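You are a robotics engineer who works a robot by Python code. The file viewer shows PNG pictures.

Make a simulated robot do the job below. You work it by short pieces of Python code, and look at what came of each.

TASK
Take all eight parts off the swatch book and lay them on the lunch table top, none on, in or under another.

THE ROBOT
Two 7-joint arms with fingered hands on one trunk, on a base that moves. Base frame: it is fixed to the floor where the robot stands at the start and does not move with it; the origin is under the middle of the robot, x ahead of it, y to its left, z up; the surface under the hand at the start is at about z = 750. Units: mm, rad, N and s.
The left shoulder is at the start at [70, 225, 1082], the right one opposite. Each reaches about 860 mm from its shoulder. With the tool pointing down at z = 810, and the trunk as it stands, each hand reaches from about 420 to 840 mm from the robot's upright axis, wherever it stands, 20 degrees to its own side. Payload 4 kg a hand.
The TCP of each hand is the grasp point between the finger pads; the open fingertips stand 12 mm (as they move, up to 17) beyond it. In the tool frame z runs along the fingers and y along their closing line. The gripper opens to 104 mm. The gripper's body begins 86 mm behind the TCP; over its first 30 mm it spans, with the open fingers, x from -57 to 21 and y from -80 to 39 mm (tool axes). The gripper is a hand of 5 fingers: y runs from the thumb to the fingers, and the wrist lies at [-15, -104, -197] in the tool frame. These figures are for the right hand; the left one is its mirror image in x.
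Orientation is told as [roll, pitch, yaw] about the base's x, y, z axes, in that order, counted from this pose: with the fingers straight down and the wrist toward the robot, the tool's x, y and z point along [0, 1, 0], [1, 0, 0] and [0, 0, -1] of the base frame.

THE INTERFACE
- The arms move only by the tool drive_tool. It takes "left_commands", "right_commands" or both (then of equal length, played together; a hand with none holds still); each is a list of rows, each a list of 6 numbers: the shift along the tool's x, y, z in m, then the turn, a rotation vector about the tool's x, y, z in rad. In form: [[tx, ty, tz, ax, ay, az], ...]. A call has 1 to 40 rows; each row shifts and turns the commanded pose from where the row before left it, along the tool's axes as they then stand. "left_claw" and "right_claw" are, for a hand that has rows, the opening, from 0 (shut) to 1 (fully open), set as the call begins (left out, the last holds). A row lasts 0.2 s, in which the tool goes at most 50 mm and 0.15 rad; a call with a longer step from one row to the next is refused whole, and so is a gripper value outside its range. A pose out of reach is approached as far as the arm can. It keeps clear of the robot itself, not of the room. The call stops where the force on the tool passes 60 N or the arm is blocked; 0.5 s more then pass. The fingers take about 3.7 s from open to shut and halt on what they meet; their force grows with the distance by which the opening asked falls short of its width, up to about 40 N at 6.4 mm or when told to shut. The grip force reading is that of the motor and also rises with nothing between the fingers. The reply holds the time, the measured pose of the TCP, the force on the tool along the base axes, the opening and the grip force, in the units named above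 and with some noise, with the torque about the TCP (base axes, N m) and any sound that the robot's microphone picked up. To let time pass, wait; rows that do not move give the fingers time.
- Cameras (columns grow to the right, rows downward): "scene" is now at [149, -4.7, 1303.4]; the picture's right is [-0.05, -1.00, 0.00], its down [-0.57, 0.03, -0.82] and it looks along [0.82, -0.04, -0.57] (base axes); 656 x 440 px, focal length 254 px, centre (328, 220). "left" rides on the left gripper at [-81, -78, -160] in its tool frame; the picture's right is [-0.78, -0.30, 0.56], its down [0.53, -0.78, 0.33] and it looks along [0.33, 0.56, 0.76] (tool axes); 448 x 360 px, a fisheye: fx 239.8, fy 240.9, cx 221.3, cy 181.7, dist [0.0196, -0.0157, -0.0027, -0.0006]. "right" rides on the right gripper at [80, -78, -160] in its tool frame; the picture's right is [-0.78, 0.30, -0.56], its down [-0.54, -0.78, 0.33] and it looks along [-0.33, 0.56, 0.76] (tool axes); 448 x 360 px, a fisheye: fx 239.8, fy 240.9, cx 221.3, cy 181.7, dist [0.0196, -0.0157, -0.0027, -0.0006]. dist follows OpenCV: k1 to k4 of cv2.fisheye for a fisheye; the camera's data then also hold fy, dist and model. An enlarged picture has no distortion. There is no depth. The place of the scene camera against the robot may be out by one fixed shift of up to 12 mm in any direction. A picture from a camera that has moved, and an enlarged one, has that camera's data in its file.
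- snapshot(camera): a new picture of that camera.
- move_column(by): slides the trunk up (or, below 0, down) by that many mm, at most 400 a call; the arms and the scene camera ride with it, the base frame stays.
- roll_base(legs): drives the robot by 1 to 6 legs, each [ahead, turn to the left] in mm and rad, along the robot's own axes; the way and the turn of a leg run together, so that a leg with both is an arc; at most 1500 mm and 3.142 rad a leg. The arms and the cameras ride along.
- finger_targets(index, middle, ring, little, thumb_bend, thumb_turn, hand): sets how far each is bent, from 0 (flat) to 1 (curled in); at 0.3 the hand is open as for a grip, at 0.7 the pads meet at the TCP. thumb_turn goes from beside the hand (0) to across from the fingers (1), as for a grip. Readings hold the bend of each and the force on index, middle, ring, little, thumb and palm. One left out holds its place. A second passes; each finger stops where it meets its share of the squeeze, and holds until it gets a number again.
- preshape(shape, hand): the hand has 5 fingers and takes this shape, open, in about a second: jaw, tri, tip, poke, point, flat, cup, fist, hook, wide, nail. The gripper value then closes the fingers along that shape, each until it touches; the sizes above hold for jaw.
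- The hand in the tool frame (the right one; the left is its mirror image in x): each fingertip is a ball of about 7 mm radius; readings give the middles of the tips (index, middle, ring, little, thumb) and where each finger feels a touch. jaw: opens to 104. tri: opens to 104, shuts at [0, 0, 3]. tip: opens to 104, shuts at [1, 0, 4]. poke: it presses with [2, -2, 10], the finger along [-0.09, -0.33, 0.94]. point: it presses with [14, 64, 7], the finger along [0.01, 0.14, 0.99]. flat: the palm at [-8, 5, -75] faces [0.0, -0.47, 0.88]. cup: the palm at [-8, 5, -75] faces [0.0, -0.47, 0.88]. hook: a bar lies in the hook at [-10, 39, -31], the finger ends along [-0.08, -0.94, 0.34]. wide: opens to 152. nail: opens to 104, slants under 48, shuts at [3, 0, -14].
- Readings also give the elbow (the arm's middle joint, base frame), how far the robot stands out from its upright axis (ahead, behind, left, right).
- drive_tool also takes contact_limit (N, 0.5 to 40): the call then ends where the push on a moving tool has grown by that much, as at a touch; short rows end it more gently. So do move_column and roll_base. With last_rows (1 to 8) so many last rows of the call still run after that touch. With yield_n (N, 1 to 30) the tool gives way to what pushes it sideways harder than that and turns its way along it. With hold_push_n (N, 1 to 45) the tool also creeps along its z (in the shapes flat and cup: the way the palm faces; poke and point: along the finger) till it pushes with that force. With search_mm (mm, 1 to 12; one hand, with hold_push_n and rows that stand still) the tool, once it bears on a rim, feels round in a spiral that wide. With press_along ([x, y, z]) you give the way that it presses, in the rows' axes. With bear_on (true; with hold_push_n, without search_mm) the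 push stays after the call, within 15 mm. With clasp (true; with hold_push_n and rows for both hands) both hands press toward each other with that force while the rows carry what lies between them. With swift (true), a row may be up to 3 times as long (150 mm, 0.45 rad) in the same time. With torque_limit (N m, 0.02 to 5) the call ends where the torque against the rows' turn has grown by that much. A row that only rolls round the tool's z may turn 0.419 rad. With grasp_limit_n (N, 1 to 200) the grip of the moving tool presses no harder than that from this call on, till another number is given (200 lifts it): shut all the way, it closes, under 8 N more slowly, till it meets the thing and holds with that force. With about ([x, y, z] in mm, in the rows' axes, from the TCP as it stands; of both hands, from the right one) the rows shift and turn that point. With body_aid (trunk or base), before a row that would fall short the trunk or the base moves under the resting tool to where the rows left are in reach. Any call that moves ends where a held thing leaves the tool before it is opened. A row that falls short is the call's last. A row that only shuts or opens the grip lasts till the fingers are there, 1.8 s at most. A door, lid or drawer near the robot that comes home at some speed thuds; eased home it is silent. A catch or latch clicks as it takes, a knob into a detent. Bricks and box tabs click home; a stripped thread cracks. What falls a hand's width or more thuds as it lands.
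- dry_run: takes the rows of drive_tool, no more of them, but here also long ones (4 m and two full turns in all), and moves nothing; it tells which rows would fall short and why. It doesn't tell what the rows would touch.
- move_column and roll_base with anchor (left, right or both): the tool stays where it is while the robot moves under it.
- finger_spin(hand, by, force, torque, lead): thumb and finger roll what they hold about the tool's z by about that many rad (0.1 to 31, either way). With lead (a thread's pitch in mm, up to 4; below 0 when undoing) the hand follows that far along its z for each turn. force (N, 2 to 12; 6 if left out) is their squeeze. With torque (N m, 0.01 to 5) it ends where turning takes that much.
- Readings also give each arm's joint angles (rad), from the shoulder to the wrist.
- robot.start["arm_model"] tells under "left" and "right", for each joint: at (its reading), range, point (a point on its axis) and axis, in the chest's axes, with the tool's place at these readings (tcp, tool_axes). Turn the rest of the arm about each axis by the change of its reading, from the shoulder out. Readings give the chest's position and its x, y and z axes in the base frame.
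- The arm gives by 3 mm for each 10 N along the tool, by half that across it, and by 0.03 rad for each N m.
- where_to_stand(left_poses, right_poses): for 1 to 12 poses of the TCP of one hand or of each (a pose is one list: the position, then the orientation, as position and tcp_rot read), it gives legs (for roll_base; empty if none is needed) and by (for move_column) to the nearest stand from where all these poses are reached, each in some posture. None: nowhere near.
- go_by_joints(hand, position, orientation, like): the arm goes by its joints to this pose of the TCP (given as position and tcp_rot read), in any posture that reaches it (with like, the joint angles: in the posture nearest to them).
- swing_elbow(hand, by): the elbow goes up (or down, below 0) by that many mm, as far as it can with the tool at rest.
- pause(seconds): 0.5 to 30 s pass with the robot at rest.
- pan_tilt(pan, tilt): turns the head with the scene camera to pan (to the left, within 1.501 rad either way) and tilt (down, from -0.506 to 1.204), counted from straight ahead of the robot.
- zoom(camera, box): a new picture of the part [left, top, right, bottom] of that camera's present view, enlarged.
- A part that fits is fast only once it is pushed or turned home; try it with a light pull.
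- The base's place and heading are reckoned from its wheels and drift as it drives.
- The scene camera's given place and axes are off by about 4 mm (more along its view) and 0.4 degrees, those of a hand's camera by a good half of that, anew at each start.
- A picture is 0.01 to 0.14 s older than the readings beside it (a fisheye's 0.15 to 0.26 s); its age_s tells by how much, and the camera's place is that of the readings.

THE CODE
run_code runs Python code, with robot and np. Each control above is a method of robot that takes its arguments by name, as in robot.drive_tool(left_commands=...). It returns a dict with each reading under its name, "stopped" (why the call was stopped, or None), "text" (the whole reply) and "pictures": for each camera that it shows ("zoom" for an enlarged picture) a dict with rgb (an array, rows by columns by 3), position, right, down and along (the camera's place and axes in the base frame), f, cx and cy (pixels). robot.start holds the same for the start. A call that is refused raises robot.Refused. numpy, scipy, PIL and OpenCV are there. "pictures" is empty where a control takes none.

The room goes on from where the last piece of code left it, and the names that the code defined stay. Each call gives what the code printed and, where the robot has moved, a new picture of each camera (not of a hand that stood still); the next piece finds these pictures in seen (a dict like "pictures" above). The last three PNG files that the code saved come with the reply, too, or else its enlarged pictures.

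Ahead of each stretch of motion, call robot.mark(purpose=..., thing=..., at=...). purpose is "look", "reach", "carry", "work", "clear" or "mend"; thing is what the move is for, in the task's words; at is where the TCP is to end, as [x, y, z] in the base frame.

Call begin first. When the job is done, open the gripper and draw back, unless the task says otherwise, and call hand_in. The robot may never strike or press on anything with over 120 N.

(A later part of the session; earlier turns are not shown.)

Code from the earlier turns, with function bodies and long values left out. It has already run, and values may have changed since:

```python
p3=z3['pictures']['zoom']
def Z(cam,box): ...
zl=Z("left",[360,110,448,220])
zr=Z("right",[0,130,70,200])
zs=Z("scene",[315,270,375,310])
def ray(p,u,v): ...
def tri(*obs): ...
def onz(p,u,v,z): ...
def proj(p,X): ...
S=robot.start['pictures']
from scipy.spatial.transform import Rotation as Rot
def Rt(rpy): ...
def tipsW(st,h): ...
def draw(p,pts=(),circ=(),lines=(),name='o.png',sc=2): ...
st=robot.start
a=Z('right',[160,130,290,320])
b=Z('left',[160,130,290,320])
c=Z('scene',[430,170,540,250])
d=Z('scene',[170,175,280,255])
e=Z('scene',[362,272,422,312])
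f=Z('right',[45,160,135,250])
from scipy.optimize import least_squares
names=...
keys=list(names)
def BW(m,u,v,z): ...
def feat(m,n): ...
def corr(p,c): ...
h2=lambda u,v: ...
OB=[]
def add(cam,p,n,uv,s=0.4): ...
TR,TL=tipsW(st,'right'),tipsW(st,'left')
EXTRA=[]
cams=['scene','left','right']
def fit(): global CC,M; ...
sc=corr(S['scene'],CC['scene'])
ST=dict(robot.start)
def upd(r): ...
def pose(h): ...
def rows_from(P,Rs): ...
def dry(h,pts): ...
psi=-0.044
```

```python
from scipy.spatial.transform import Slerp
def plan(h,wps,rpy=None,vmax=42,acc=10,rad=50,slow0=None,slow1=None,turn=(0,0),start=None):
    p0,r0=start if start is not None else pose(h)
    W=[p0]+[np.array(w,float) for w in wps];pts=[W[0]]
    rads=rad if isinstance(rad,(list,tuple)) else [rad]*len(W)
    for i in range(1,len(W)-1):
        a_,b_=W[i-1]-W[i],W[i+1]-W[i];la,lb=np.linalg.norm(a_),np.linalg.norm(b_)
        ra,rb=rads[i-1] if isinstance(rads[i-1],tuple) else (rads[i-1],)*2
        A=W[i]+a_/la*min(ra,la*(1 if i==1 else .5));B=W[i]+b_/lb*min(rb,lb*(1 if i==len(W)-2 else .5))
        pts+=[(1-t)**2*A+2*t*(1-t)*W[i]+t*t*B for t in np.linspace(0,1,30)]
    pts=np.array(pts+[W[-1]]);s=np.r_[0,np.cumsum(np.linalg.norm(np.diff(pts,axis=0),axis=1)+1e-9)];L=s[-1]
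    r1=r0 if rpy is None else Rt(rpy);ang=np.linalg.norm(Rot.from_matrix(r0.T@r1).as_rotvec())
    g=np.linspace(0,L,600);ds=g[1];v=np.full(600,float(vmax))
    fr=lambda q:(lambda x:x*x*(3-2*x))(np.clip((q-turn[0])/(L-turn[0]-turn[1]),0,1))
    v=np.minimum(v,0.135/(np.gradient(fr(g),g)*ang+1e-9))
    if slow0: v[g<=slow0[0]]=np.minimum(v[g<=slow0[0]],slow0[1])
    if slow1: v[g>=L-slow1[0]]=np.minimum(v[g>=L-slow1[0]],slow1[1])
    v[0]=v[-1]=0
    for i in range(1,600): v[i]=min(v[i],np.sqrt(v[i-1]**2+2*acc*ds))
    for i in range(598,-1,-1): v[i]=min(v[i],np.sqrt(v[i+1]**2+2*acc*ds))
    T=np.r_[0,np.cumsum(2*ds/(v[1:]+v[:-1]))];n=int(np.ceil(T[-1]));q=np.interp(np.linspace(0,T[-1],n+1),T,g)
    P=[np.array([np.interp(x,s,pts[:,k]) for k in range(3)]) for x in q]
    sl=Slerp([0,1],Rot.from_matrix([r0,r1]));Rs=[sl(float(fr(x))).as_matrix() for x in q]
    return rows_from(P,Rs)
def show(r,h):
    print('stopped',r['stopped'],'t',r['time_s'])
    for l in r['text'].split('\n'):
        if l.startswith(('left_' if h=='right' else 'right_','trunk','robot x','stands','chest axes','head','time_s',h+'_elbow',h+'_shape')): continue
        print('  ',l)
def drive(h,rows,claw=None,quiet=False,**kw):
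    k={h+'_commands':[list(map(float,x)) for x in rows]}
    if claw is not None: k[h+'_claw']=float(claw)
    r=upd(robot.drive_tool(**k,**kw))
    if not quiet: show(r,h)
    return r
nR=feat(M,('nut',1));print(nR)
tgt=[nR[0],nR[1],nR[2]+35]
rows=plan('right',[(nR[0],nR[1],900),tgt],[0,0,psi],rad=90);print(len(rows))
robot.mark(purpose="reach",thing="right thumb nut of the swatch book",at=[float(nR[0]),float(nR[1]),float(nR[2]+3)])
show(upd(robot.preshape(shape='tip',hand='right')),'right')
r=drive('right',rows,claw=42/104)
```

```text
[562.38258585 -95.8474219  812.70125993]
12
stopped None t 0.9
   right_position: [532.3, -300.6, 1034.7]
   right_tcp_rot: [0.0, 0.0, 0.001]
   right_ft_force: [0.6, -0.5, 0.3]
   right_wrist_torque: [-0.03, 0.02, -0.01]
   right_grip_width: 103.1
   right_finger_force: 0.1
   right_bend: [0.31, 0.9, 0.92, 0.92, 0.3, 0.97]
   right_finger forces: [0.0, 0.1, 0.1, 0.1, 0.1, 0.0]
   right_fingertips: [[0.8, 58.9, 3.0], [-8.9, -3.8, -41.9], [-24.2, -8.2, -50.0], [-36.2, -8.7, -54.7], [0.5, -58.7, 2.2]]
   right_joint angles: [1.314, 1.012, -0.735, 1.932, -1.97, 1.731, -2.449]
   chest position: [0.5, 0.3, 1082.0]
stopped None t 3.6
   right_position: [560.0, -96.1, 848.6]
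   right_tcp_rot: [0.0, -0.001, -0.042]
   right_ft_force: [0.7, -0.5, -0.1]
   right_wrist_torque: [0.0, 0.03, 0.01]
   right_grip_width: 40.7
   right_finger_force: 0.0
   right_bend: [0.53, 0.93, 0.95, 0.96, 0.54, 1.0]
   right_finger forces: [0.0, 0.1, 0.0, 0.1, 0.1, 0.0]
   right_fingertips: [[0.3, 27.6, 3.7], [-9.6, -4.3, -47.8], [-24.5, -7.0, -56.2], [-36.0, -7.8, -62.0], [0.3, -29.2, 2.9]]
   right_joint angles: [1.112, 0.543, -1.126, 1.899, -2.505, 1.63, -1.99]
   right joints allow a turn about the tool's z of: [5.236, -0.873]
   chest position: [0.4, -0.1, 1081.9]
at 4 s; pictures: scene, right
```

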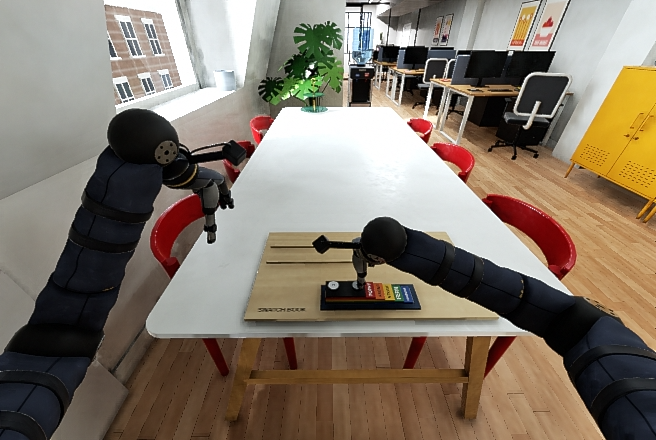

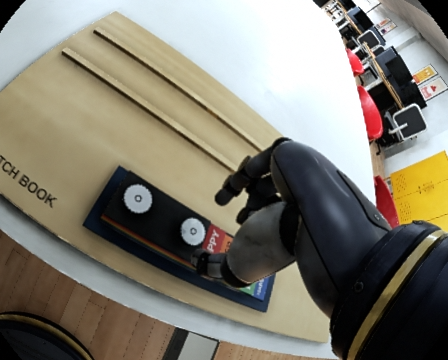

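```python
def outline(m,k): return [feat(m,('pl',k,n)) for n in ('NL','FL','FR','NR','NL')]
g1=Z('right',[75,150,235,290]); q=corr(g1,CC['right']); draw(q,pts=[feat(M,('nut',0)),feat(M,('nut',1))],circ=[(X,7) for X in tipsW(ST,'right')],name='a.png',sc=3)
g2=Z('scene',[315,255,395,310]); q=corr(g2,CC['scene']); draw(q,pts=[feat(M,('nut',0)),feat(M,('nut',1))],circ=[(X,7) for X in tipsW(ST,'right')[[0,4]]],name='b.png')
ST1=dict(ST)
q=corr(g1,CC['right'])
for n in [('nut',0),('nut',1),('pl',0,'NL'),('pl',0,'FL'),('pl',0,'FR'),('base','NL'),('base','FL')]: print(n,((proj(q,feat(M,n))+.5)*3-.5).round())
print(g1['position'],g2['position'],ST['robot x, y, heading'])
```

```text
('nut', 0) [668. 457.]
('nut', 1) [1064.  683.]
('pl', 0, 'NL') [379. 573.]
('pl', 0, 'FL') [599. 254.]
('pl', 0, 'FR') [1188.  613.]
('base', 'NL') [175. 669.]
('base', 'FL') [510. 217.]
[ 485.9  -10.3 1009.5] [ 149.    -4.7 1304. ] [1.1, -0.7, -0.002]
at 4 s; pictures: a.png, b.png
```

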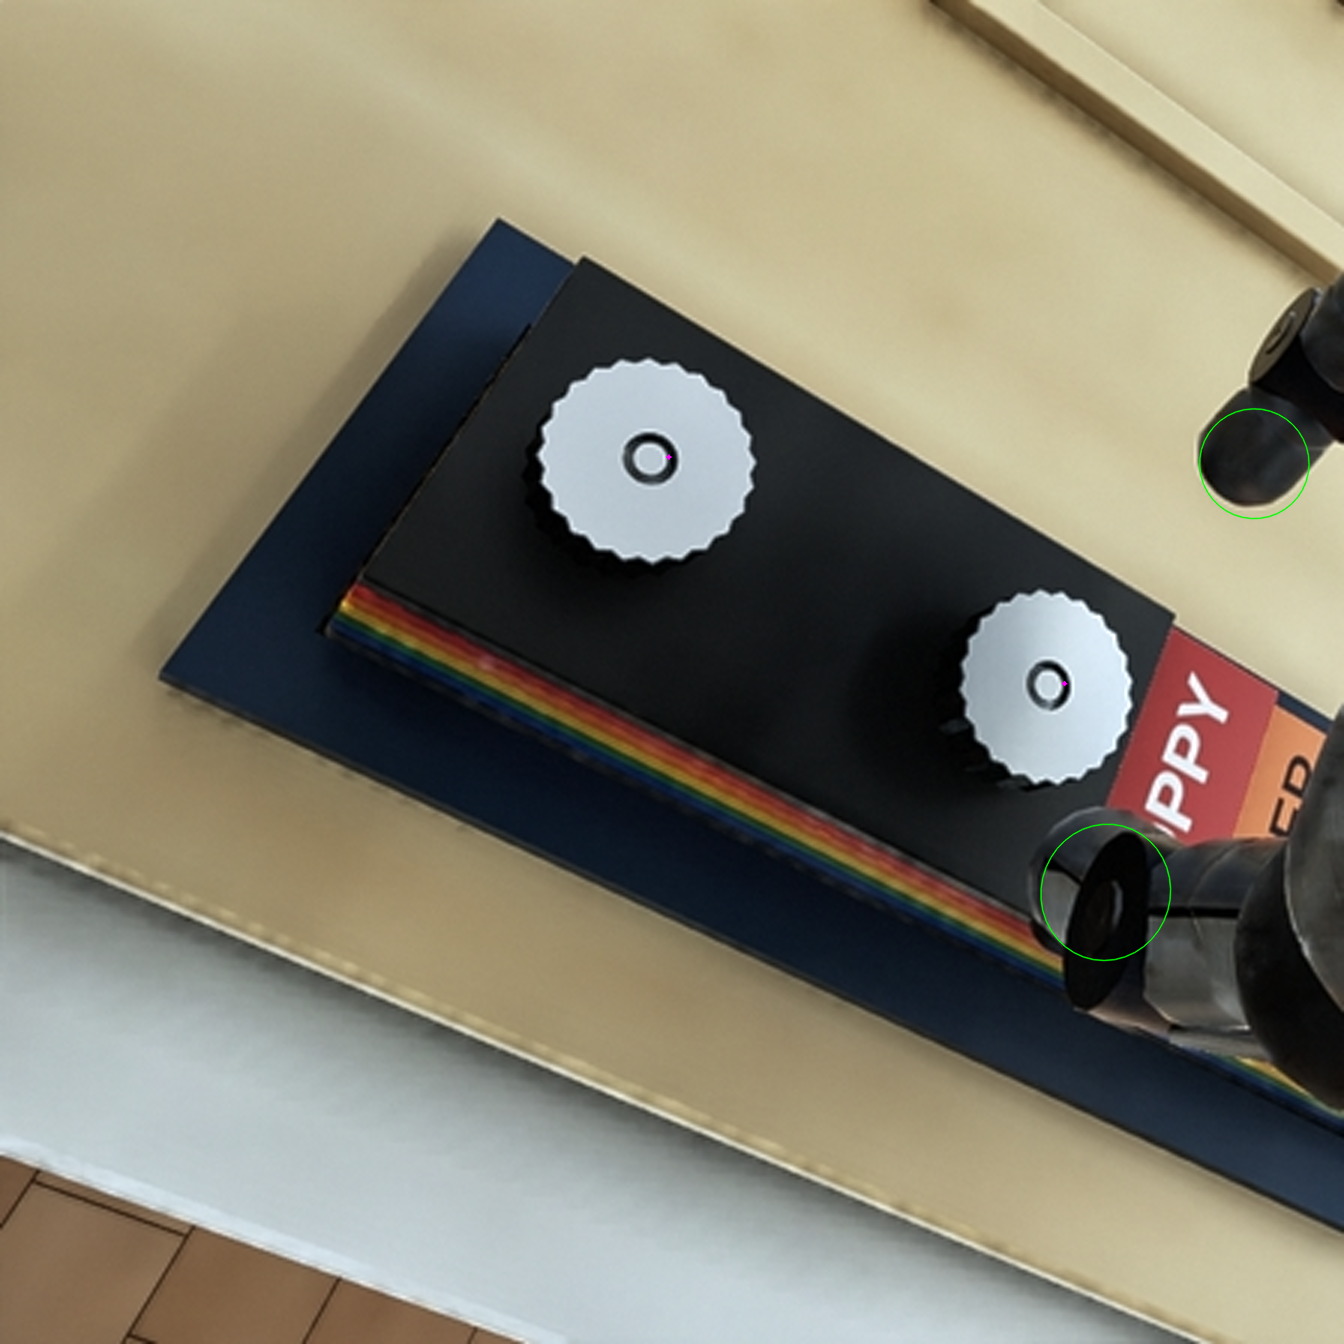

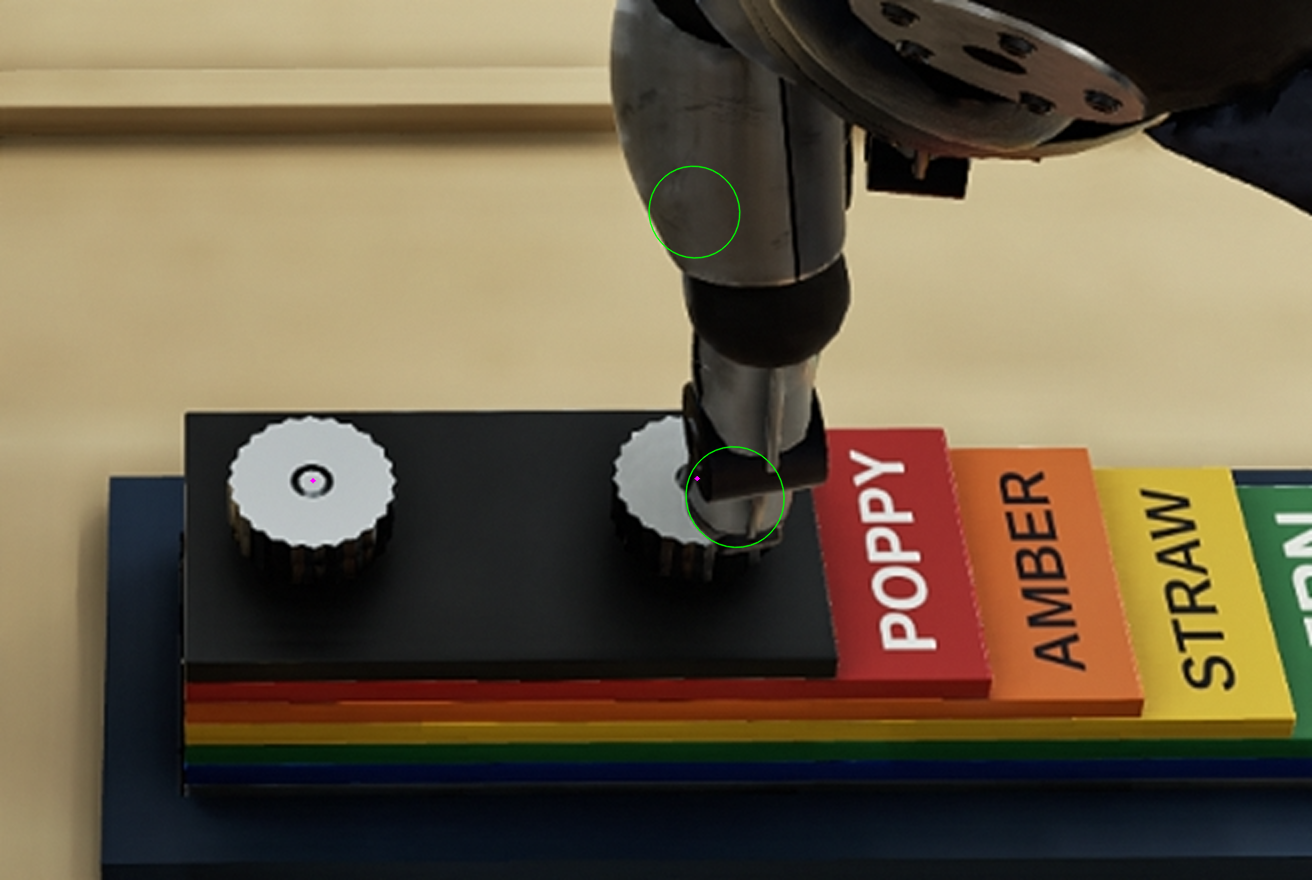

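```python
h3=lambda u,v:((u+.5)/3-.5,(v+.5)/3-.5)
for n,uv in [(('nut',0),(650,458)),(('nut',1),(1048,685)),(('pl',0,'NL'),(363,573)),(('pl',0,'FL'),(582,256)),(('pl',0,'FR'),(1174,614)),(('base','NL'),(160,674)),(('base','FL'),(498,218))]:
    add('right',g1,n,h3(*uv),0.25)
T1=tipsW(ST,'right')
add('right',g1,('X',T1[0]),h3(1252,453),0.7);add('right',g1,('X',T1[4]),h3(1099,877),1.0)
add('scene',g2,('X',T1[4]),h2(742,488),1.0)
fit();print(feat(M,('nut',0)),feat(M,('nut',1)))
q=corr(g1,CC['right'])
for n in [('nut',0),('nut',1),('pl',0,'NL'),('pl',0,'FL'),('pl',0,'FR'),('base','NL'),('base','FL'),('X',T1[0]),('X',T1[4])]: print(n,((proj(q,feat(M,n))+.5)*3-.5).round())
print('dia',np.linalg.norm(onz(q,*h3(538,460),M['zn'])-onz(q,*h3(757,460),M['zn'])),'hole',np.linalg.norm(onz(q,*h3(622,458),M['zn'])-onz(q,*h3(679,458),M['zn'])))
for i in range(4):
    r=robot.snapshot(camera='right');print(r.keys() if i==0 else '',r.get('right_position'),r.get('right_fingertips'))
```

```text
{'x0': (564.818, 0.61), 'y0': (-35.883, 0.44), 'psi': (-0.044, 0.0), 'D': (59.892, 0.3), 'a': (19.86, 0.23), 'e0': (79.678, 0.27), 'step': (24.062, 0.05), 'W': (49.472, 0.17), 'zc': (797.887, 0.87), 't': (4.962, 0.09), 'zn': (810.373, 0.89), 'b0': (32.871, 0.23), 'b1': (217.038, 0.43), 'Wb': (76.072, 0.29), 'zb': (766.486, 0.97), 'zbo': (758.434, 2.88), 'bu0': (-216.988, 1.34), 'bu1': (400.847, 2.4), 'bv0': (-58.4, 1.67), 'bv1': (279.008, 3.14)}
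{'scene': array([-2.1407e+00, -1.8917e+00, -5.9496e+00, -7.1000e-03,  1.2000e-03,
        3.5000e-03]), 'left': array([ 2.820e-01, -5.969e-01,  1.080e-01, -4.500e-03, -2.000e-04,
        2.300e-03]), 'right': array([ 3.1093e+00,  7.8270e-01,  1.3613e+00, -2.0000e-03, -1.7000e-03,
       -1.5000e-03])}
rms 0.44032999160982433
[564.81751882 -35.8833959  810.37335166] [562.19430354 -95.71806702 810.37335166]
('nut', 0) [651. 458.]
('nut', 1) [1049.  685.]
('pl', 0, 'NL') [362. 574.]
('pl', 0, 'FL') [583. 255.]
('pl', 0, 'FR') [1175.  614.]
('base', 'NL') [160. 671.]
('base', 'FL') [498. 218.]
('X', array([587.59193962, -96.95927856, 844.92760185])) [1248.  461.]
('X', array([530.84125894, -94.57434747, 845.67080145])) [1097.  890.]
dia 26.28345487183904 hole 6.8095521144932745
dict_keys(['stopped', 'text', 'taken', 'pictures']) None None
 None None
 None None
 None None
at 4 s; pictures: none, as the robot has not moved
```

```python
nR=feat(M,('nut',1))
robot.mark(purpose="reach",thing="right thumb nut of the swatch book",at=[562.5,-96.0,809.0])
rows=plan('right',[(562.5,-96.0,825),(562.5,-96.0,807.5)],[0,0,psi],vmax=5,acc=3,rad=10,slow1=(5,0.8));print(len(rows))
r=drive('right',rows,claw=33/104,contact_limit=2.0)
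g3=Z('right',[120,150,260,290])
```

```text
16
stopped stopped in row 13 (right hand): the force on the tool changed by as much as was asked; the commanded pose now lies on the row's line, as far along as the tool got t 6.7
   right_position: [564.3, -96.2, 811.0]
   right_tcp_rot: [0.0, -0.001, -0.042]
   right_ft_force: [0.5, 0.4, 0.0]
   right_wrist_torque: [0.0, -0.01, 0.0]
   right_grip_width: 32.6
   right_finger_force: 0.1
   right_bend: [0.57, 0.93, 0.95, 0.96, 0.58, 1.0]
   right_finger forces: [0.0, 0.0, 0.1, 0.0, 0.1, 0.1]
   right_fingertips: [[-0.4, 23.0, 3.9], [-9.6, -4.3, -47.8], [-24.8, -7.1, -55.0], [-36.8, -8.5, -60.6], [-0.3, -23.7, 2.7]]
   right_joint angles: [1.059, 0.55, -1.171, 1.869, -2.562, 1.553, -1.974]
   right joints allow a turn about the tool's z of: [5.236, -0.873]
   chest position: [0.4, -0.1, 1081.9]
   stopped in row 13 (right hand): the force on the tool changed by as much as was asked; the commanded pose now lies on the row's line, as far along as the tool got
at 7 s; pictures: scene, right, 065_zoom.png
```

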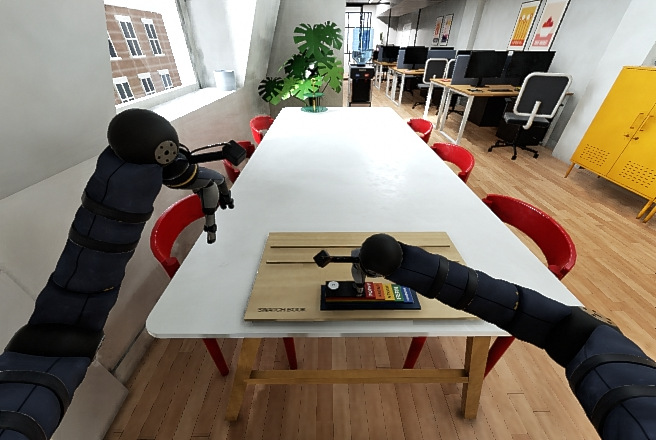

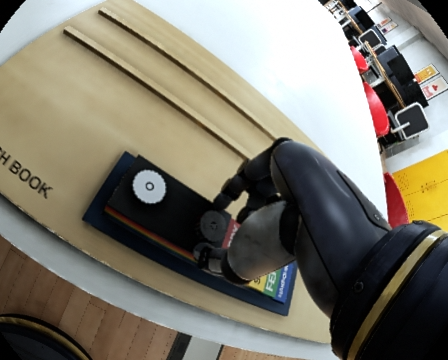

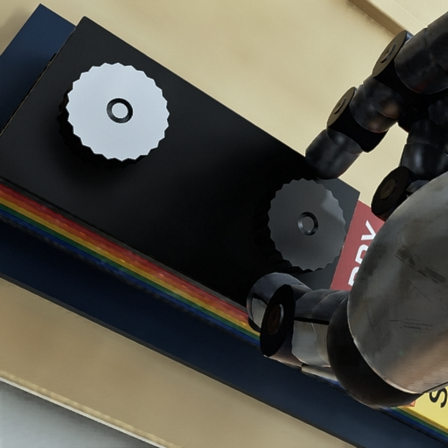

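```python
CAMT={}
for h in ('left','right'):
    s_=robot.start;Rr=Rt(s_[h+'_tcp_rot']);pc=S[h]
    CAMT[h]=(Rr.T@(pc['position']-np.array(s_[h+'_position'])),Rr.T@np.array([pc['right'],pc['down'],pc['along']]).T)
def tcp_of(h,pc):
    Rr=Rot.from_matrix(np.array([pc['right'],pc['down'],pc['along']]).T@CAMT[h][1].T).as_matrix()
    return pc['position']-Rr@CAMT[h][0],Rr
def now(h):
    return tcp_of(h,robot.snapshot(camera=h)['pictures'][h])
print(tcp_of('right',g1)[0],tcp_of('right',g3)[0],now('right')[0],now('right')[0])
del OB[-3:]
pp,Rr=tcp_of('right',g1);T1=pp+np.array(ST1['right_fingertips'])@Rr.T
add('right',g1,('X',T1[0]),h3(1252,453),0.7);add('right',g1,('X',T1[4]),h3(1099,877),1.0);add('scene',g2,('X',T1[4]),h2(742,488),1.0)
add('right',g3,('nut',0),(119.5,110.5),.3);add('right',g3,('nut',1),(307.5,223.5),.3);add('right',g3,('pl',0,'FL'),(83,15.5),.3);add('right',g3,('base','FL'),(41,4),.3)
fit();print(feat(M,('nut',0)),feat(M,('nut',1)))
pp,Rr=tcp_of('right',g3);T3=pp+np.array(ST['right_fingertips'])@Rr.T
draw(corr(g3,CC['right']),pts=[feat(M,('nut',0)),feat(M,('nut',1))],circ=[(X,7) for X in T3],name='a.png',sc=3)
```

```text
[561.32726004 -95.65720017 848.9329834 ] [563.23922442 -95.80175901 810.12187028] [563.23922442 -95.80175901 810.12187028] [563.23922442 -95.80175901 810.12187028]
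{'x0': (565.438, 0.61), 'y0': (-35.595, 0.42), 'psi': (-0.045, 0.0), 'D': (59.957, 0.28), 'a': (19.846, 0.2), 'e0': (79.771, 0.26), 'step': (24.062, 0.05), 'W': (49.434, 0.17), 'zc': (797.734, 0.86), 't': (4.969, 0.09), 'zn': (810.14, 0.87), 'b0': (32.775, 0.2), 'b1': (217.152, 0.41), 'Wb': (75.994, 0.28), 'zb': (766.262, 0.94), 'zbo': (758.462, 2.86), 'bu0': (-216.879, 1.33), 'bu1': (400.879, 2.39), 'bv0': (-58.594, 1.67), 'bv1': (278.764, 3.14)}
{'scene': array([-3.2487e+00, -1.8937e+00, -5.4901e+00, -6.7000e-03,  2.7000e-03,
        4.1000e-03]), 'left': array([ 3.108e-01, -5.329e-01,  7.167e-01, -3.800e-03, -7.000e-04,
        1.800e-03]), 'right': array([ 3.4954e+00, -3.2340e-01,  1.8485e+00, -4.6000e-03, -2.9000e-03,
       -8.0000e-04])}
rms 0.48795941952902644
[565.43758908 -35.59459789 810.1399406 ] [562.71947589 -95.49040769 810.1399406 ]
at 7 s; pictures: a.png
```

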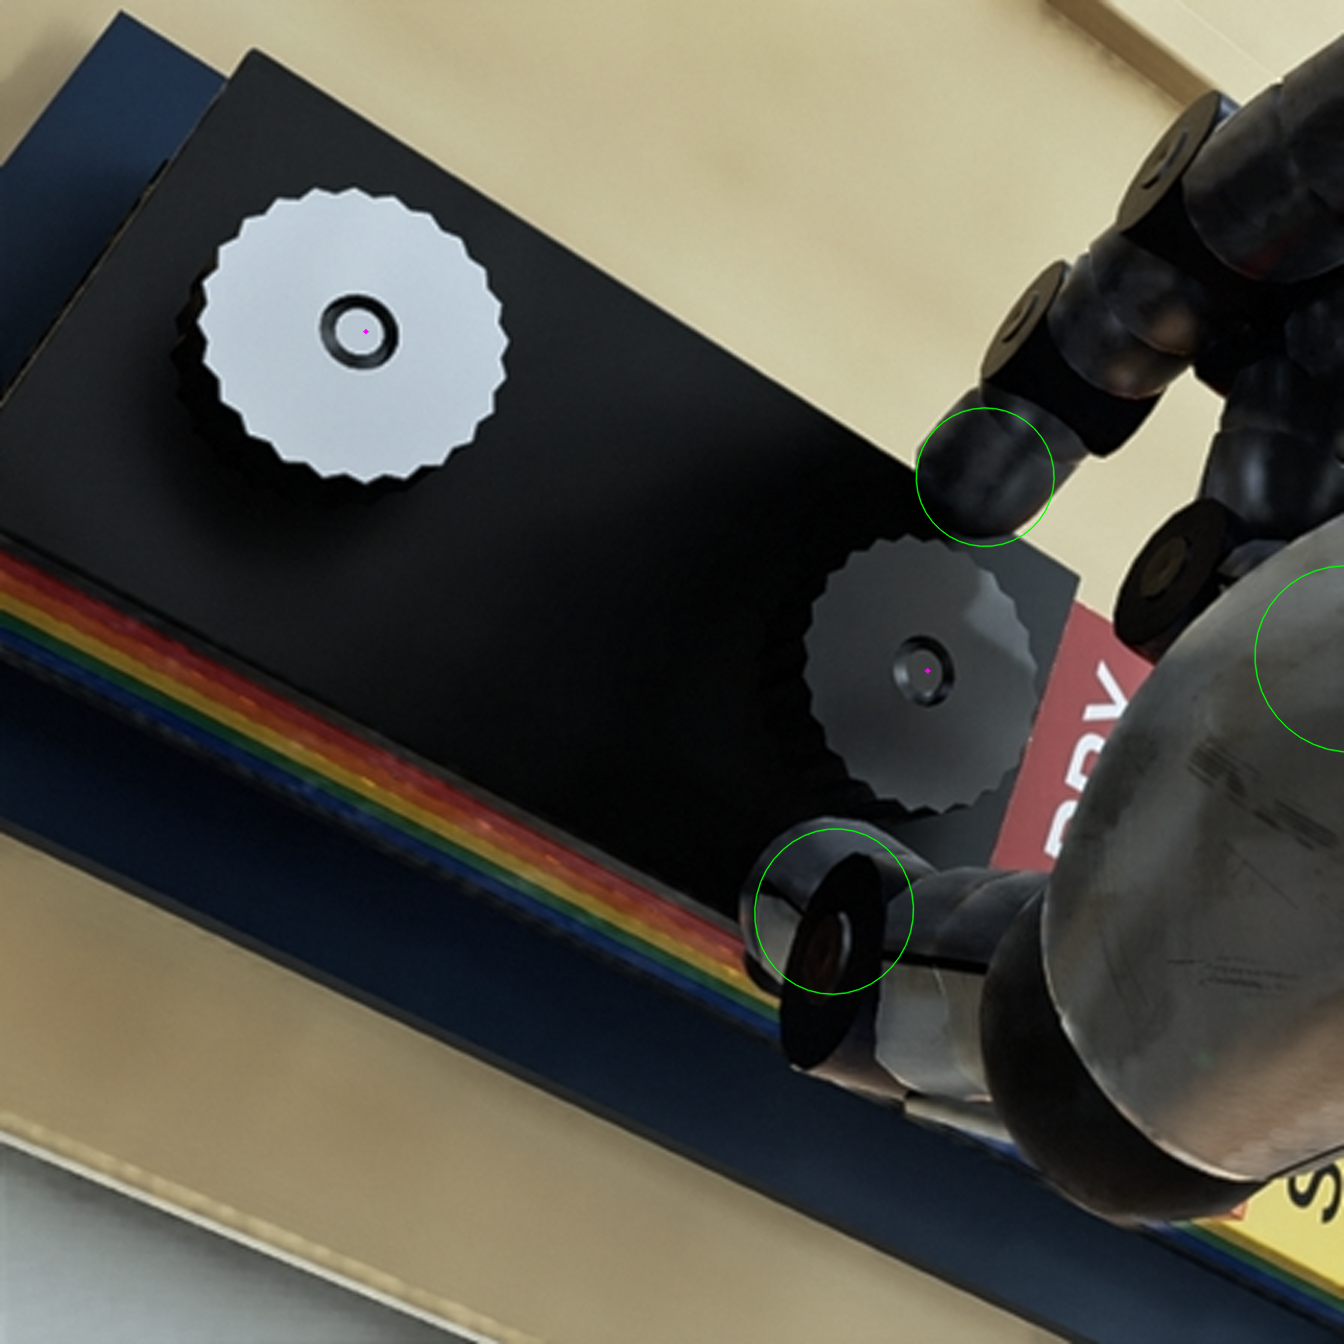

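```python
robot.mark(purpose="work",thing="right thumb nut of the swatch book",at=[563.0,-96.0,815.0])
r=upd(robot.finger_spin(hand='right',by=-9.4,force=6,lead=-1.25));show(r,'right')
g4=Z('right',[120,150,260,290]);print(tcp_of('right',g4)[0])
g5=Z('scene',[315,265,375,305])
```

```text
stopped None t 47.0
   right_position: [563.0, -96.4, 814.2]
   right_tcp_rot: [-0.006, -0.001, -0.069]
   right_ft_force: [-0.6, 0.1, -0.6]
   right_mean force: [-0.27, 0.14, -0.33]
   right_wrist_torque: [0.02, 0.0, 0.02]
   right_grip_width: 28.9
   right_finger_force: 0.1
   right_bend: [0.57, 0.95, 0.96, 0.97, 0.59, 1.0]
   right_finger forces: [0.0, 0.1, 0.0, 0.1, 0.1, 0.0]
   right_fingertips: [[0.7, 22.3, 3.0], [-8.3, -3.8, -51.2], [-25.1, -6.7, -56.4], [-36.9, -9.2, -63.1], [-0.2, -23.0, 3.3]]
   right_joint angles: [1.803, 0.497, -2.087, 1.866, -2.201, 1.105, -1.452]
   chest position: [0.4, -0.1, 1081.9]
   fingers rolled: -9.407
   strokes: 4
[563.91330459 -95.37509861 813.58492885]
at 47 s; pictures: scene, right, 070_zoom.png, 071_zoom.png
```

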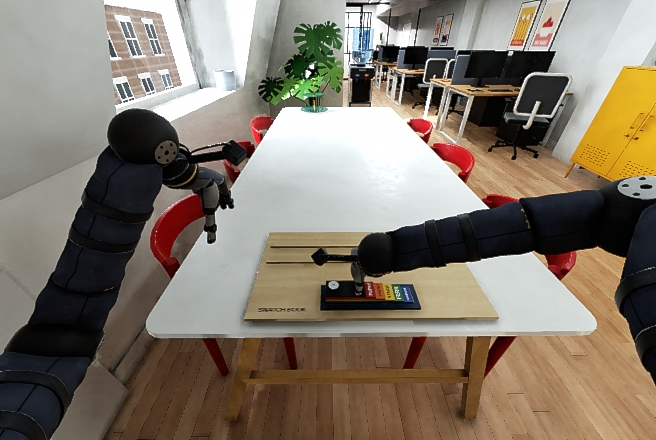

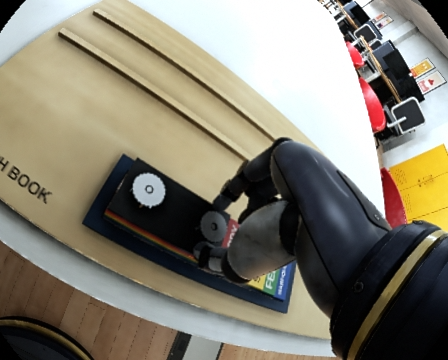

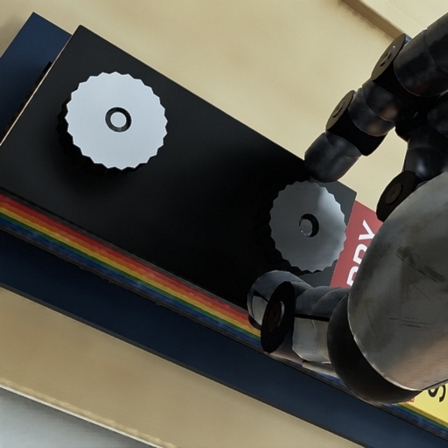

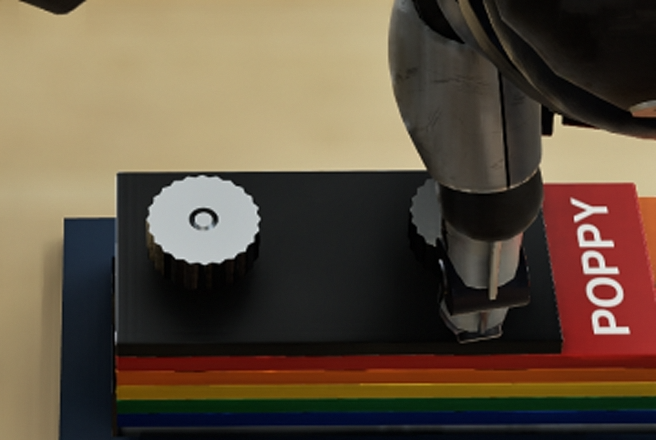

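```python
for g,uvL,uvR in [(g3,(119.5,110.5),(307.5,223.5)),(g4,(118.3,119.3),(309,225))]:
    q=corr(g,CC['right']);print(proj(q,feat(M,('nut',0)))-uvL,[ (dz,(proj(q,feat(M,('nut',1))+[0,0,dz])-uvR).round(1)) for dz in (0,1,2,3,4)])
g6=Z('right',[190,205,235,250]); q=corr(g6,CC['right']);draw(q,pts=[feat(M,('nut',1))+[0,0,dz] for dz in (0,1,2,3,4)],name='a.png')
g7=Z('scene',[345,272,375,292]); q=corr(g7,CC['scene']);draw(q,lines=[[feat(M,('nut',1))+[13.1*np.cos(t),13.1*np.sin(t),dz] for t in np.linspace(0,6.29,50)] for dz in (0,3)],name='b.png')
print(r['text'])
```

```text
[ 2.00471462 -0.46452265] [(0, array([ 1.2, -0.4])), (1, array([ 3.1, -1. ])), (2, array([ 5. , -1.7])), (3, array([ 7. , -2.4])), (4, array([ 8.9, -3.1]))]
[-3.4569207  2.8543152] [(0, array([-6.2,  3.2])), (1, array([-4.3,  2.6])), (2, array([-2.4,  2. ])), (3, array([-0.5,  1.3])), (4, array([1.4, 0.7]))]
time_s: 47.0
left_position: [577.9, 196.5, 1008.8]
left_tcp_rot: [-0.001, -0.001, -0.001]
left_ft_force: [0.1, -0.5, -0.7]
left_mean force: [-0.09, -0.09, 0.24]
left_wrist_torque: [0.03, -0.02, -0.01]
left_grip_width: 103.8
left_finger_force: 0.1
left_shape: jaw
left_bend: [0.3, 0.3, 0.3, 0.3, 0.3, 0.97]
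left_finger forces: [0.0, 0.0, 0.1, 0.0, 0.1, 0.0]
left_fingertips: [[-6.0, 58.7, 3.2], [10.9, 59.1, 3.6], [28.3, 60.1, 0.1], [42.7, 56.7, -19.3], [0.2, -59.2, 2.3]]
left_joint angles: [1.11, 0.454, -0.464, 1.829, 0.654, -2.009, 0.586]
left_elbow: [345.8, 363.5, 967.9]
right_position: [563.0, -96.4, 814.2]
right_tcp_rot: [-0.006, -0.001, -0.069]
right_ft_force: [-0.6, 0.1, -0.6]
right_mean force: [-0.27, 0.14, -0.33]
right_wrist_torque: [0.02, 0.0, 0.02]
right_grip_width: 28.9
right_finger_force: 0.1
right_shape: tip
right_bend: [0.57, 0.95, 0.96, 0.97, 0.59, 1.0]
right_finger forces: [0.0, 0.1, 0.0, 0.1, 0.1, 0.0]
right_fingertips: [[0.7, 22.3, 3.0], [-8.3, -3.8, -51.2], [-25.1, -6.7, -56.4], [-36.9, -9.2, -63.1], [-0.2, -23.0, 3.3]]
right_joint angles: [1.803, 0.497, -2.087, 1.866, -2.201, 1.105, -1.452]
right_elbow: [361.9, -367.9, 1142.4]
trunk travel left (down, up): [-578.0, 362.0]
robot x, y, heading: [1.1, -0.7, -0.002]
stands out: [654.0, 270.0, 437.0, 441.0]
chest position: [0.4, -0.1, 1081.9]
chest axes: [[1.0, 0.0, -0.0002], [0.0, 1.0, 0.0], [0.0002, 0.0, 1.0]]
head pan, tilt: [-0.047, 0.613]
fingers rolled: -9.407
strokes: 4
at 47 s; pictures: a.png, b.png
```

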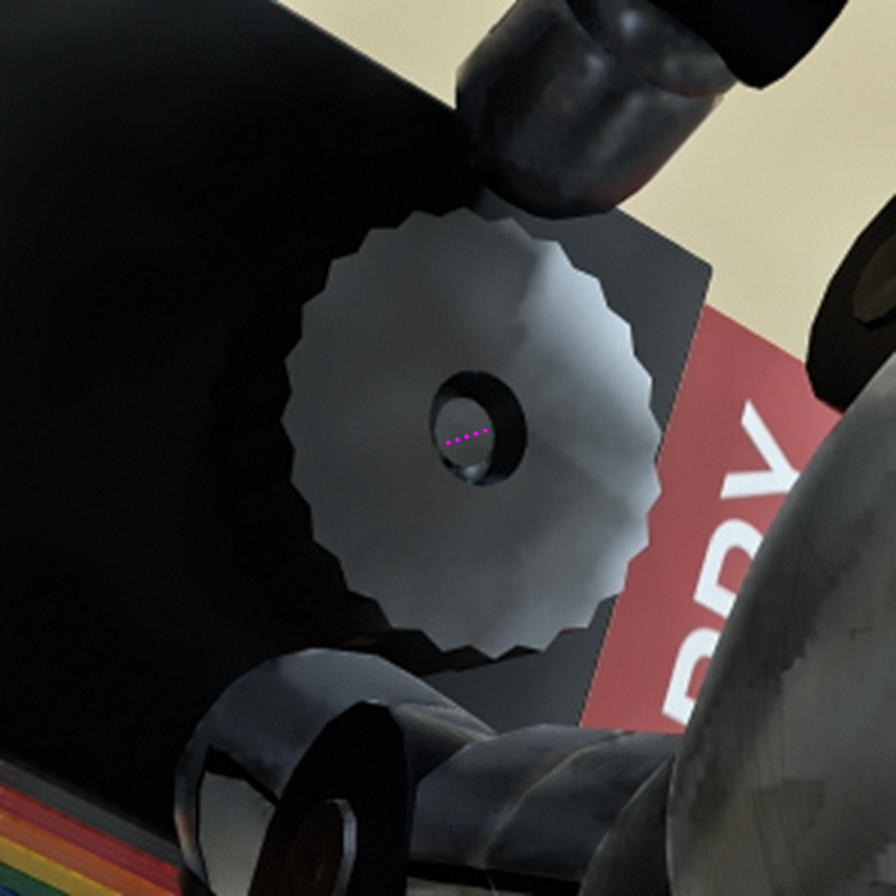

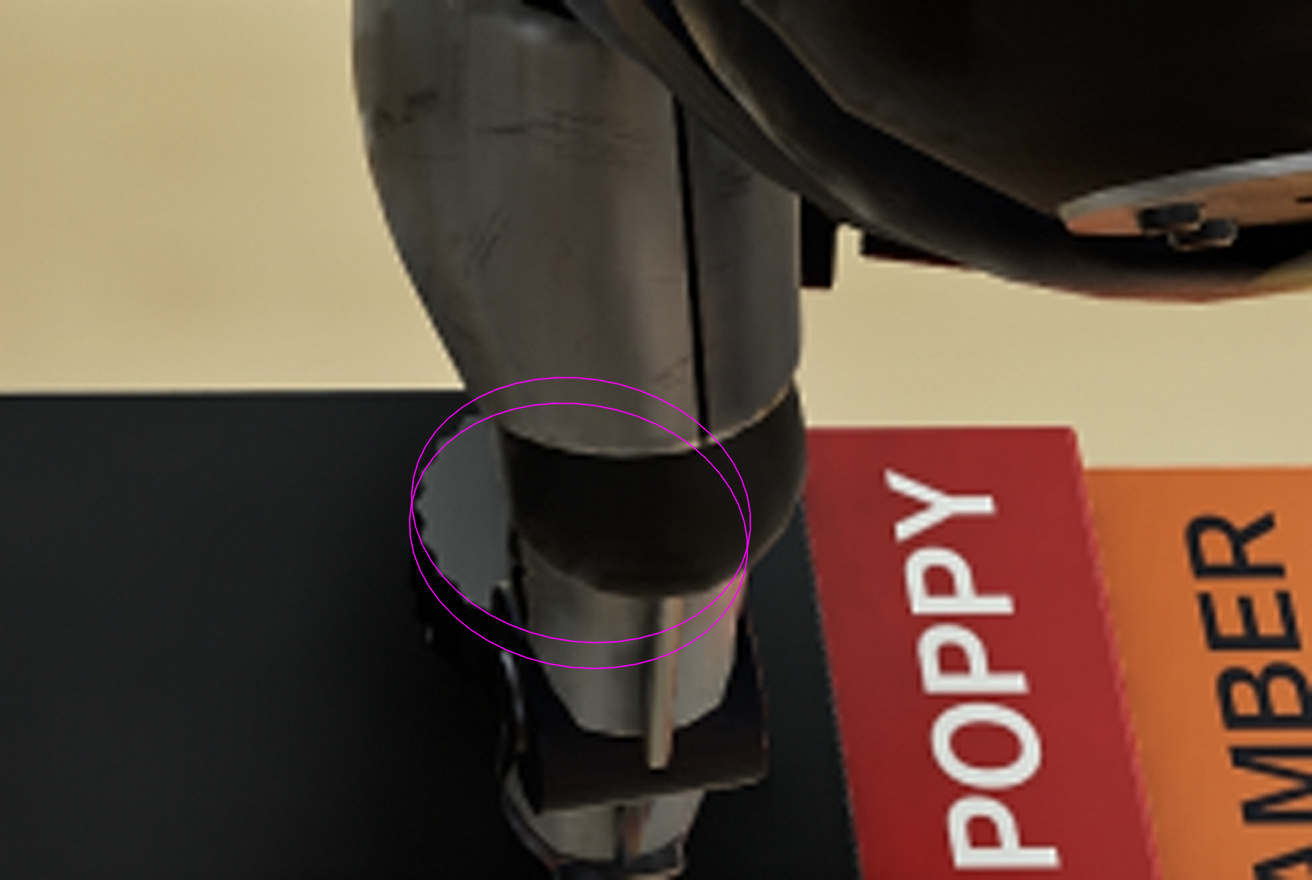

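```python
import time; t0=time.time()
robot.mark(purpose="work",thing="right thumb nut of the swatch book",at=[563.0,-96.0,816.0])
drive('right',[[0,0,0.002,0,0,0]],quiet=True);print(ST['right_position'],ST['right_ft_force'],now('right')[0])
r=upd(robot.finger_spin(hand='right',by=-18.8,force=6,lead=-1.0));show(r,'right')
g6=Z('right',[190,205,235,250]);print(tcp_of('right',g6)[0]); q=corr(g6,CC['right']);draw(q,pts=[feat(M,('nut',1))+[0,0,dz] for dz in (0,2,4,6,8)],name='a.png')
g7=Z('scene',[345,272,375,292]); q=corr(g7,CC['scene']);draw(q,lines=[[feat(M,('nut',1))+[13.1*np.cos(t),13.1*np.sin(t),dz] for t in np.linspace(0,6.29,50)] for dz in (4.5,)],name='b.png')
print(time.time()-t0)
```

```text
[564.3, -95.8, 811.6] [0.4, 0.1, -0.2] [564.60354903 -95.27570577 812.33628144]
stopped None t 112.7
   right_position: [563.0, -92.8, 816.3]
   right_tcp_rot: [-0.01, -0.001, 0.284]
   right_ft_force: [-0.3, 1.3, 0.4]
   right_mean force: [0.05, 0.02, 0.49]
   right_wrist_torque: [0.02, -0.02, 0.01]
   right_grip_width: 30.3
   right_finger_force: 0.0
   right_bend: [0.58, 0.96, 0.97, 0.97, 0.59, 1.0]
   right_finger forces: [0.0, 0.0, 0.0, 0.1, 0.1, 0.0]
   right_fingertips: [[0.7, 22.3, 3.0], [-9.0, -3.8, -51.5], [-24.3, -6.5, -57.9], [-36.6, -7.9, -62.2], [-0.4, -21.9, 3.2]]
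   right_joint angles: [1.834, 0.572, -2.128, 1.873, -2.182, 0.84, -1.801]
   chest position: [0.4, -0.1, 1081.9]
   fingers rolled: -16.057
   strokes: 6
[564.55479874 -92.79303734 816.52989407]
150.04833102226257
at 113 s; pictures: scene, right, a.png, b.png
```

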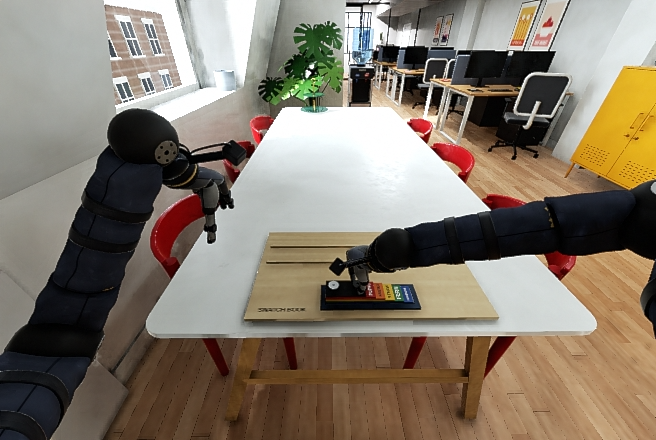

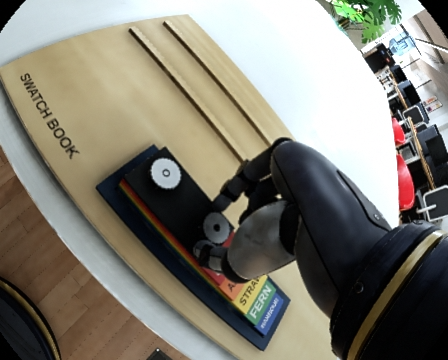

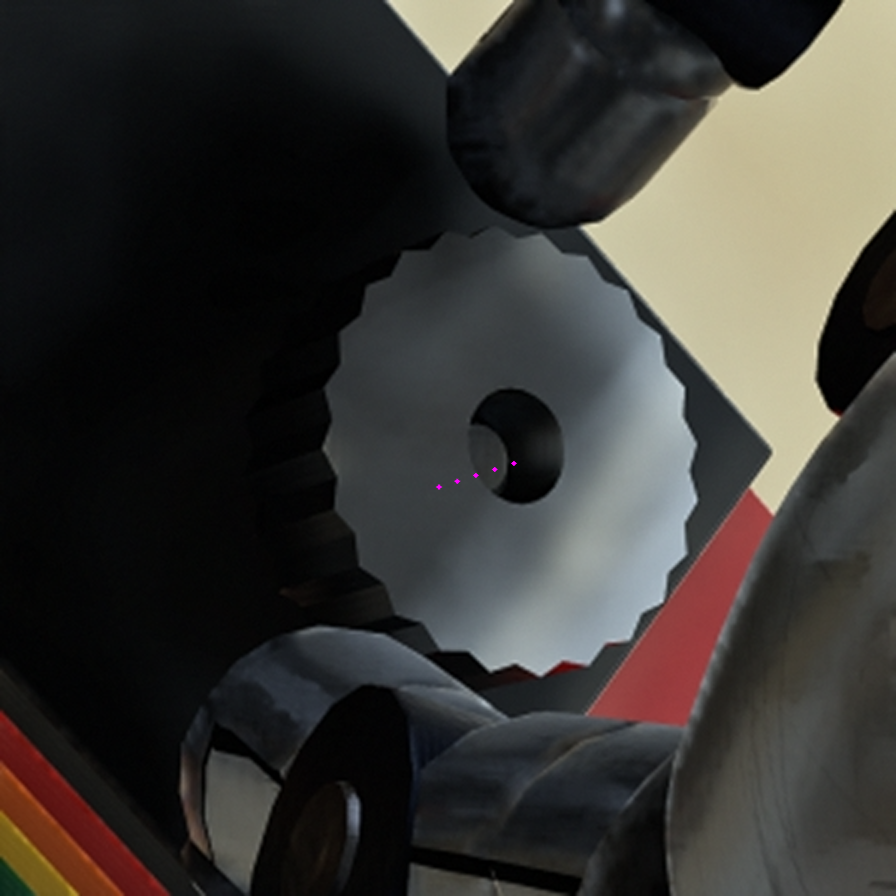

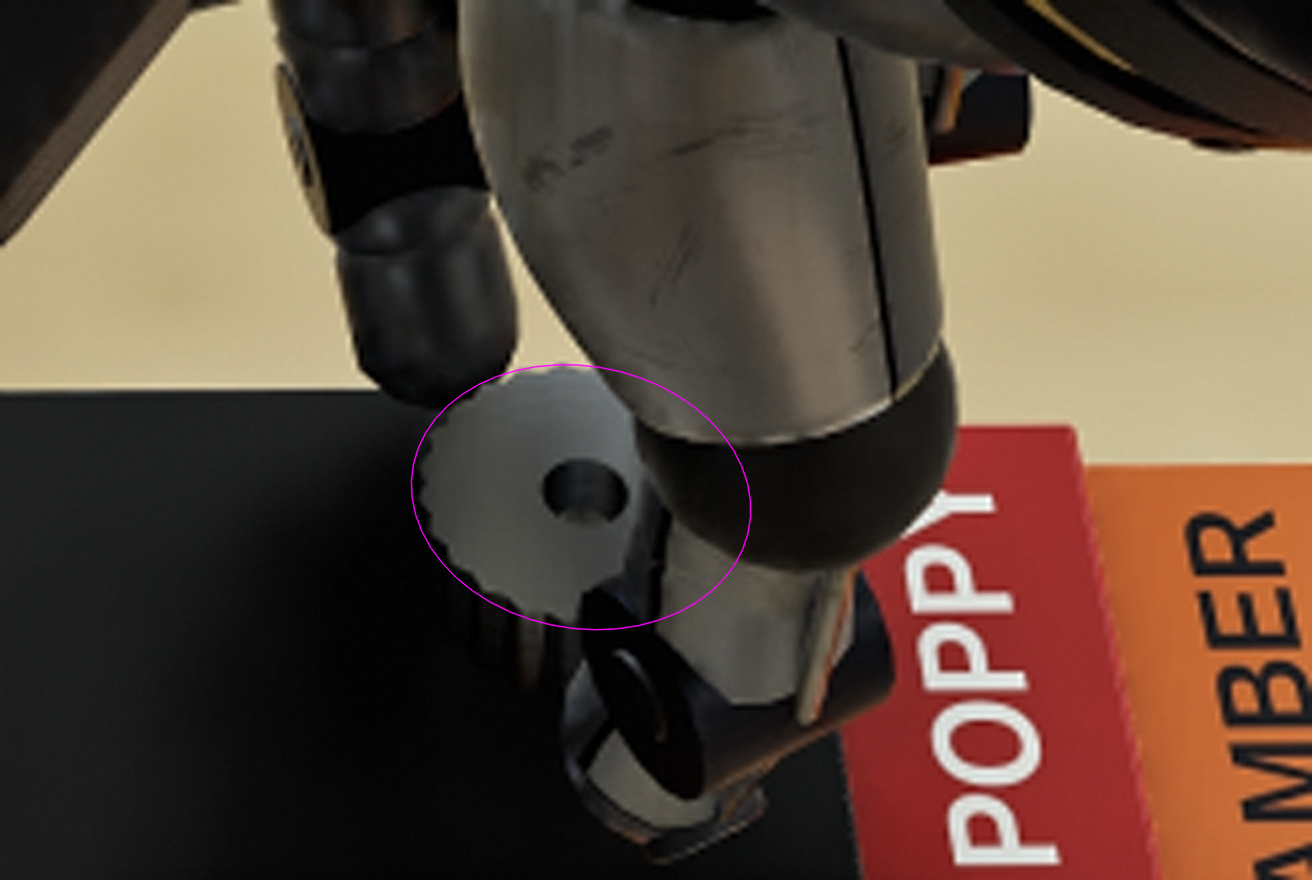

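```python
print({k:v for k,v in r.items() if not k.startswith(('left_','right_','text','pictures'))})
sq=corr(g7,CC['scene']);o,dd=ray(sq,*h2(585,492));nR=feat(M,('nut',1));tt=(nR[0]-o[0])/dd[0];print('nut top by scene',o+dd*tt)
q=corr(g6,CC['right']);pp,Rr=tcp_of('right',g6)
for zt in (814,815,816):
    X=onz(q,*h2(516,446),zt);print(X,Rr.T@(X-pp))
print('cover FR',onz(q,*h2(772,452),M['zc']),feat(M,('pl',0,'FR')))
```

```text
{'stopped': None, 'time_s': 112.7, 'trunk travel left (down, up)': [-578.0, 362.0], 'robot x, y, heading': [1.1, -0.7, -0.002], 'stands out': [654.0, 270.0, 437.0, 465.0], 'chest position': [0.4, -0.1, 1081.9], 'chest axes': [[1.0, 0.0, -0.0002], [0.0, 1.0, 0.0], [0.0002, 0.0, 1.0]], 'head pan, tilt': [-0.047, 0.613], 'fingers rolled': -16.057, 'strokes': 6}
nut top by scene [562.71947589 -95.85852507 814.92247571]
[566.1 -96.5 814. ] [-3.96654894  0.43744976  2.56996308]
[565.5 -96.2 815. ] [-3.51993667 -0.0526685   1.56481554]
[564.9 -95.8 816. ] [-2.97736071 -0.51467738  0.55875435]
cover FR [ 590.2 -117.7  797.7] [ 586.51264021 -116.40362092  797.73419745]
at 113 s; pictures: none, as the robot has not moved
```

```python
def nutlook(h,k):
    global g6,g7
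    g6=Z(h,[190,205,235,250] if h=='right' else [208,205,253,250]);pp,Rr=tcp_of(h,g6);print(pp); q=corr(g6,CC[h])
    draw(q,pts=[pp+Rr@[0,0,dz] for dz in (3,0,-3)],lines=[[pp+Rr@[13.1*np.cos(t),13.1*np.sin(t),0] for t in np.linspace(0,6.29,50)]],circ=[(pp+Rr@np.array(ST[h+'_fingertips'][i]),7) for i in (0,4)],name='a.png')
    g7=Z('scene',[345,270,375,290] if k else [318,270,348,290]); q=corr(g7,CC['scene']);draw(q,lines=[[feat(M,('nut',k))+[13.1*np.cos(t),13.1*np.sin(t),dz] for t in np.linspace(0,6.29,50)] for dz in (0,5,10)],name='b.png')
robot.mark(purpose="work",thing="right thumb nut of the swatch book",at=[563.0,-96.0,819.0])
drive('right',[[-0.0032,0,0.0015,0,0,0]],quiet=True);print(ST['right_position'],ST['right_ft_force'],now('right')[0])
r=upd(robot.finger_spin(hand='right',by=-18.8,force=6,lead=-1.0));show(r,'right')
nutlook('right',1)
```

```text
[563.8, -97.2, 815.5] [-0.8, -0.5, -0.1] [564.48679529 -96.93245875 814.33817047]
stopped it has come off its thread and is still held t 128.6
   right_position: [561.3, -94.0, 820.5]
   right_tcp_rot: [-0.01, 0.0, 0.285]
   right_ft_force: [-0.3, 0.2, -0.5]
   right_wrist_torque: [-0.01, 0.02, -0.01]
   right_grip_width: 20.2
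   right_finger_force: 6.6
   right_bend: [0.61, 1.0, 1.0, 1.0, 0.62, 1.0]
   right_finger forces: [6.3, 0.1, 0.1, 0.1, 5.6, 0.1]
   right_fingertips: [[0.8, 17.6, 3.4], [-9.0, -2.6, -58.4], [-25.0, -5.0, -65.0], [-37.1, -5.6, -70.1], [0.5, -18.1, 3.5]]
   right_touch: [[-0.1, 12.6, 4.1], -, -, -, [0.2, -11.8, 3.4]]
   right_joint angles: [1.833, 0.588, -2.11, 1.881, -2.169, 0.852, -1.822]
   chest position: [0.5, -0.1, 1081.9]
   fingers rolled: -3.142
   strokes: 2
   stopped: it has come off its thread and is still held
[562.55956758 -95.02870673 820.33856954]
at 130 s; pictures: scene, right, a.png, b.png
```

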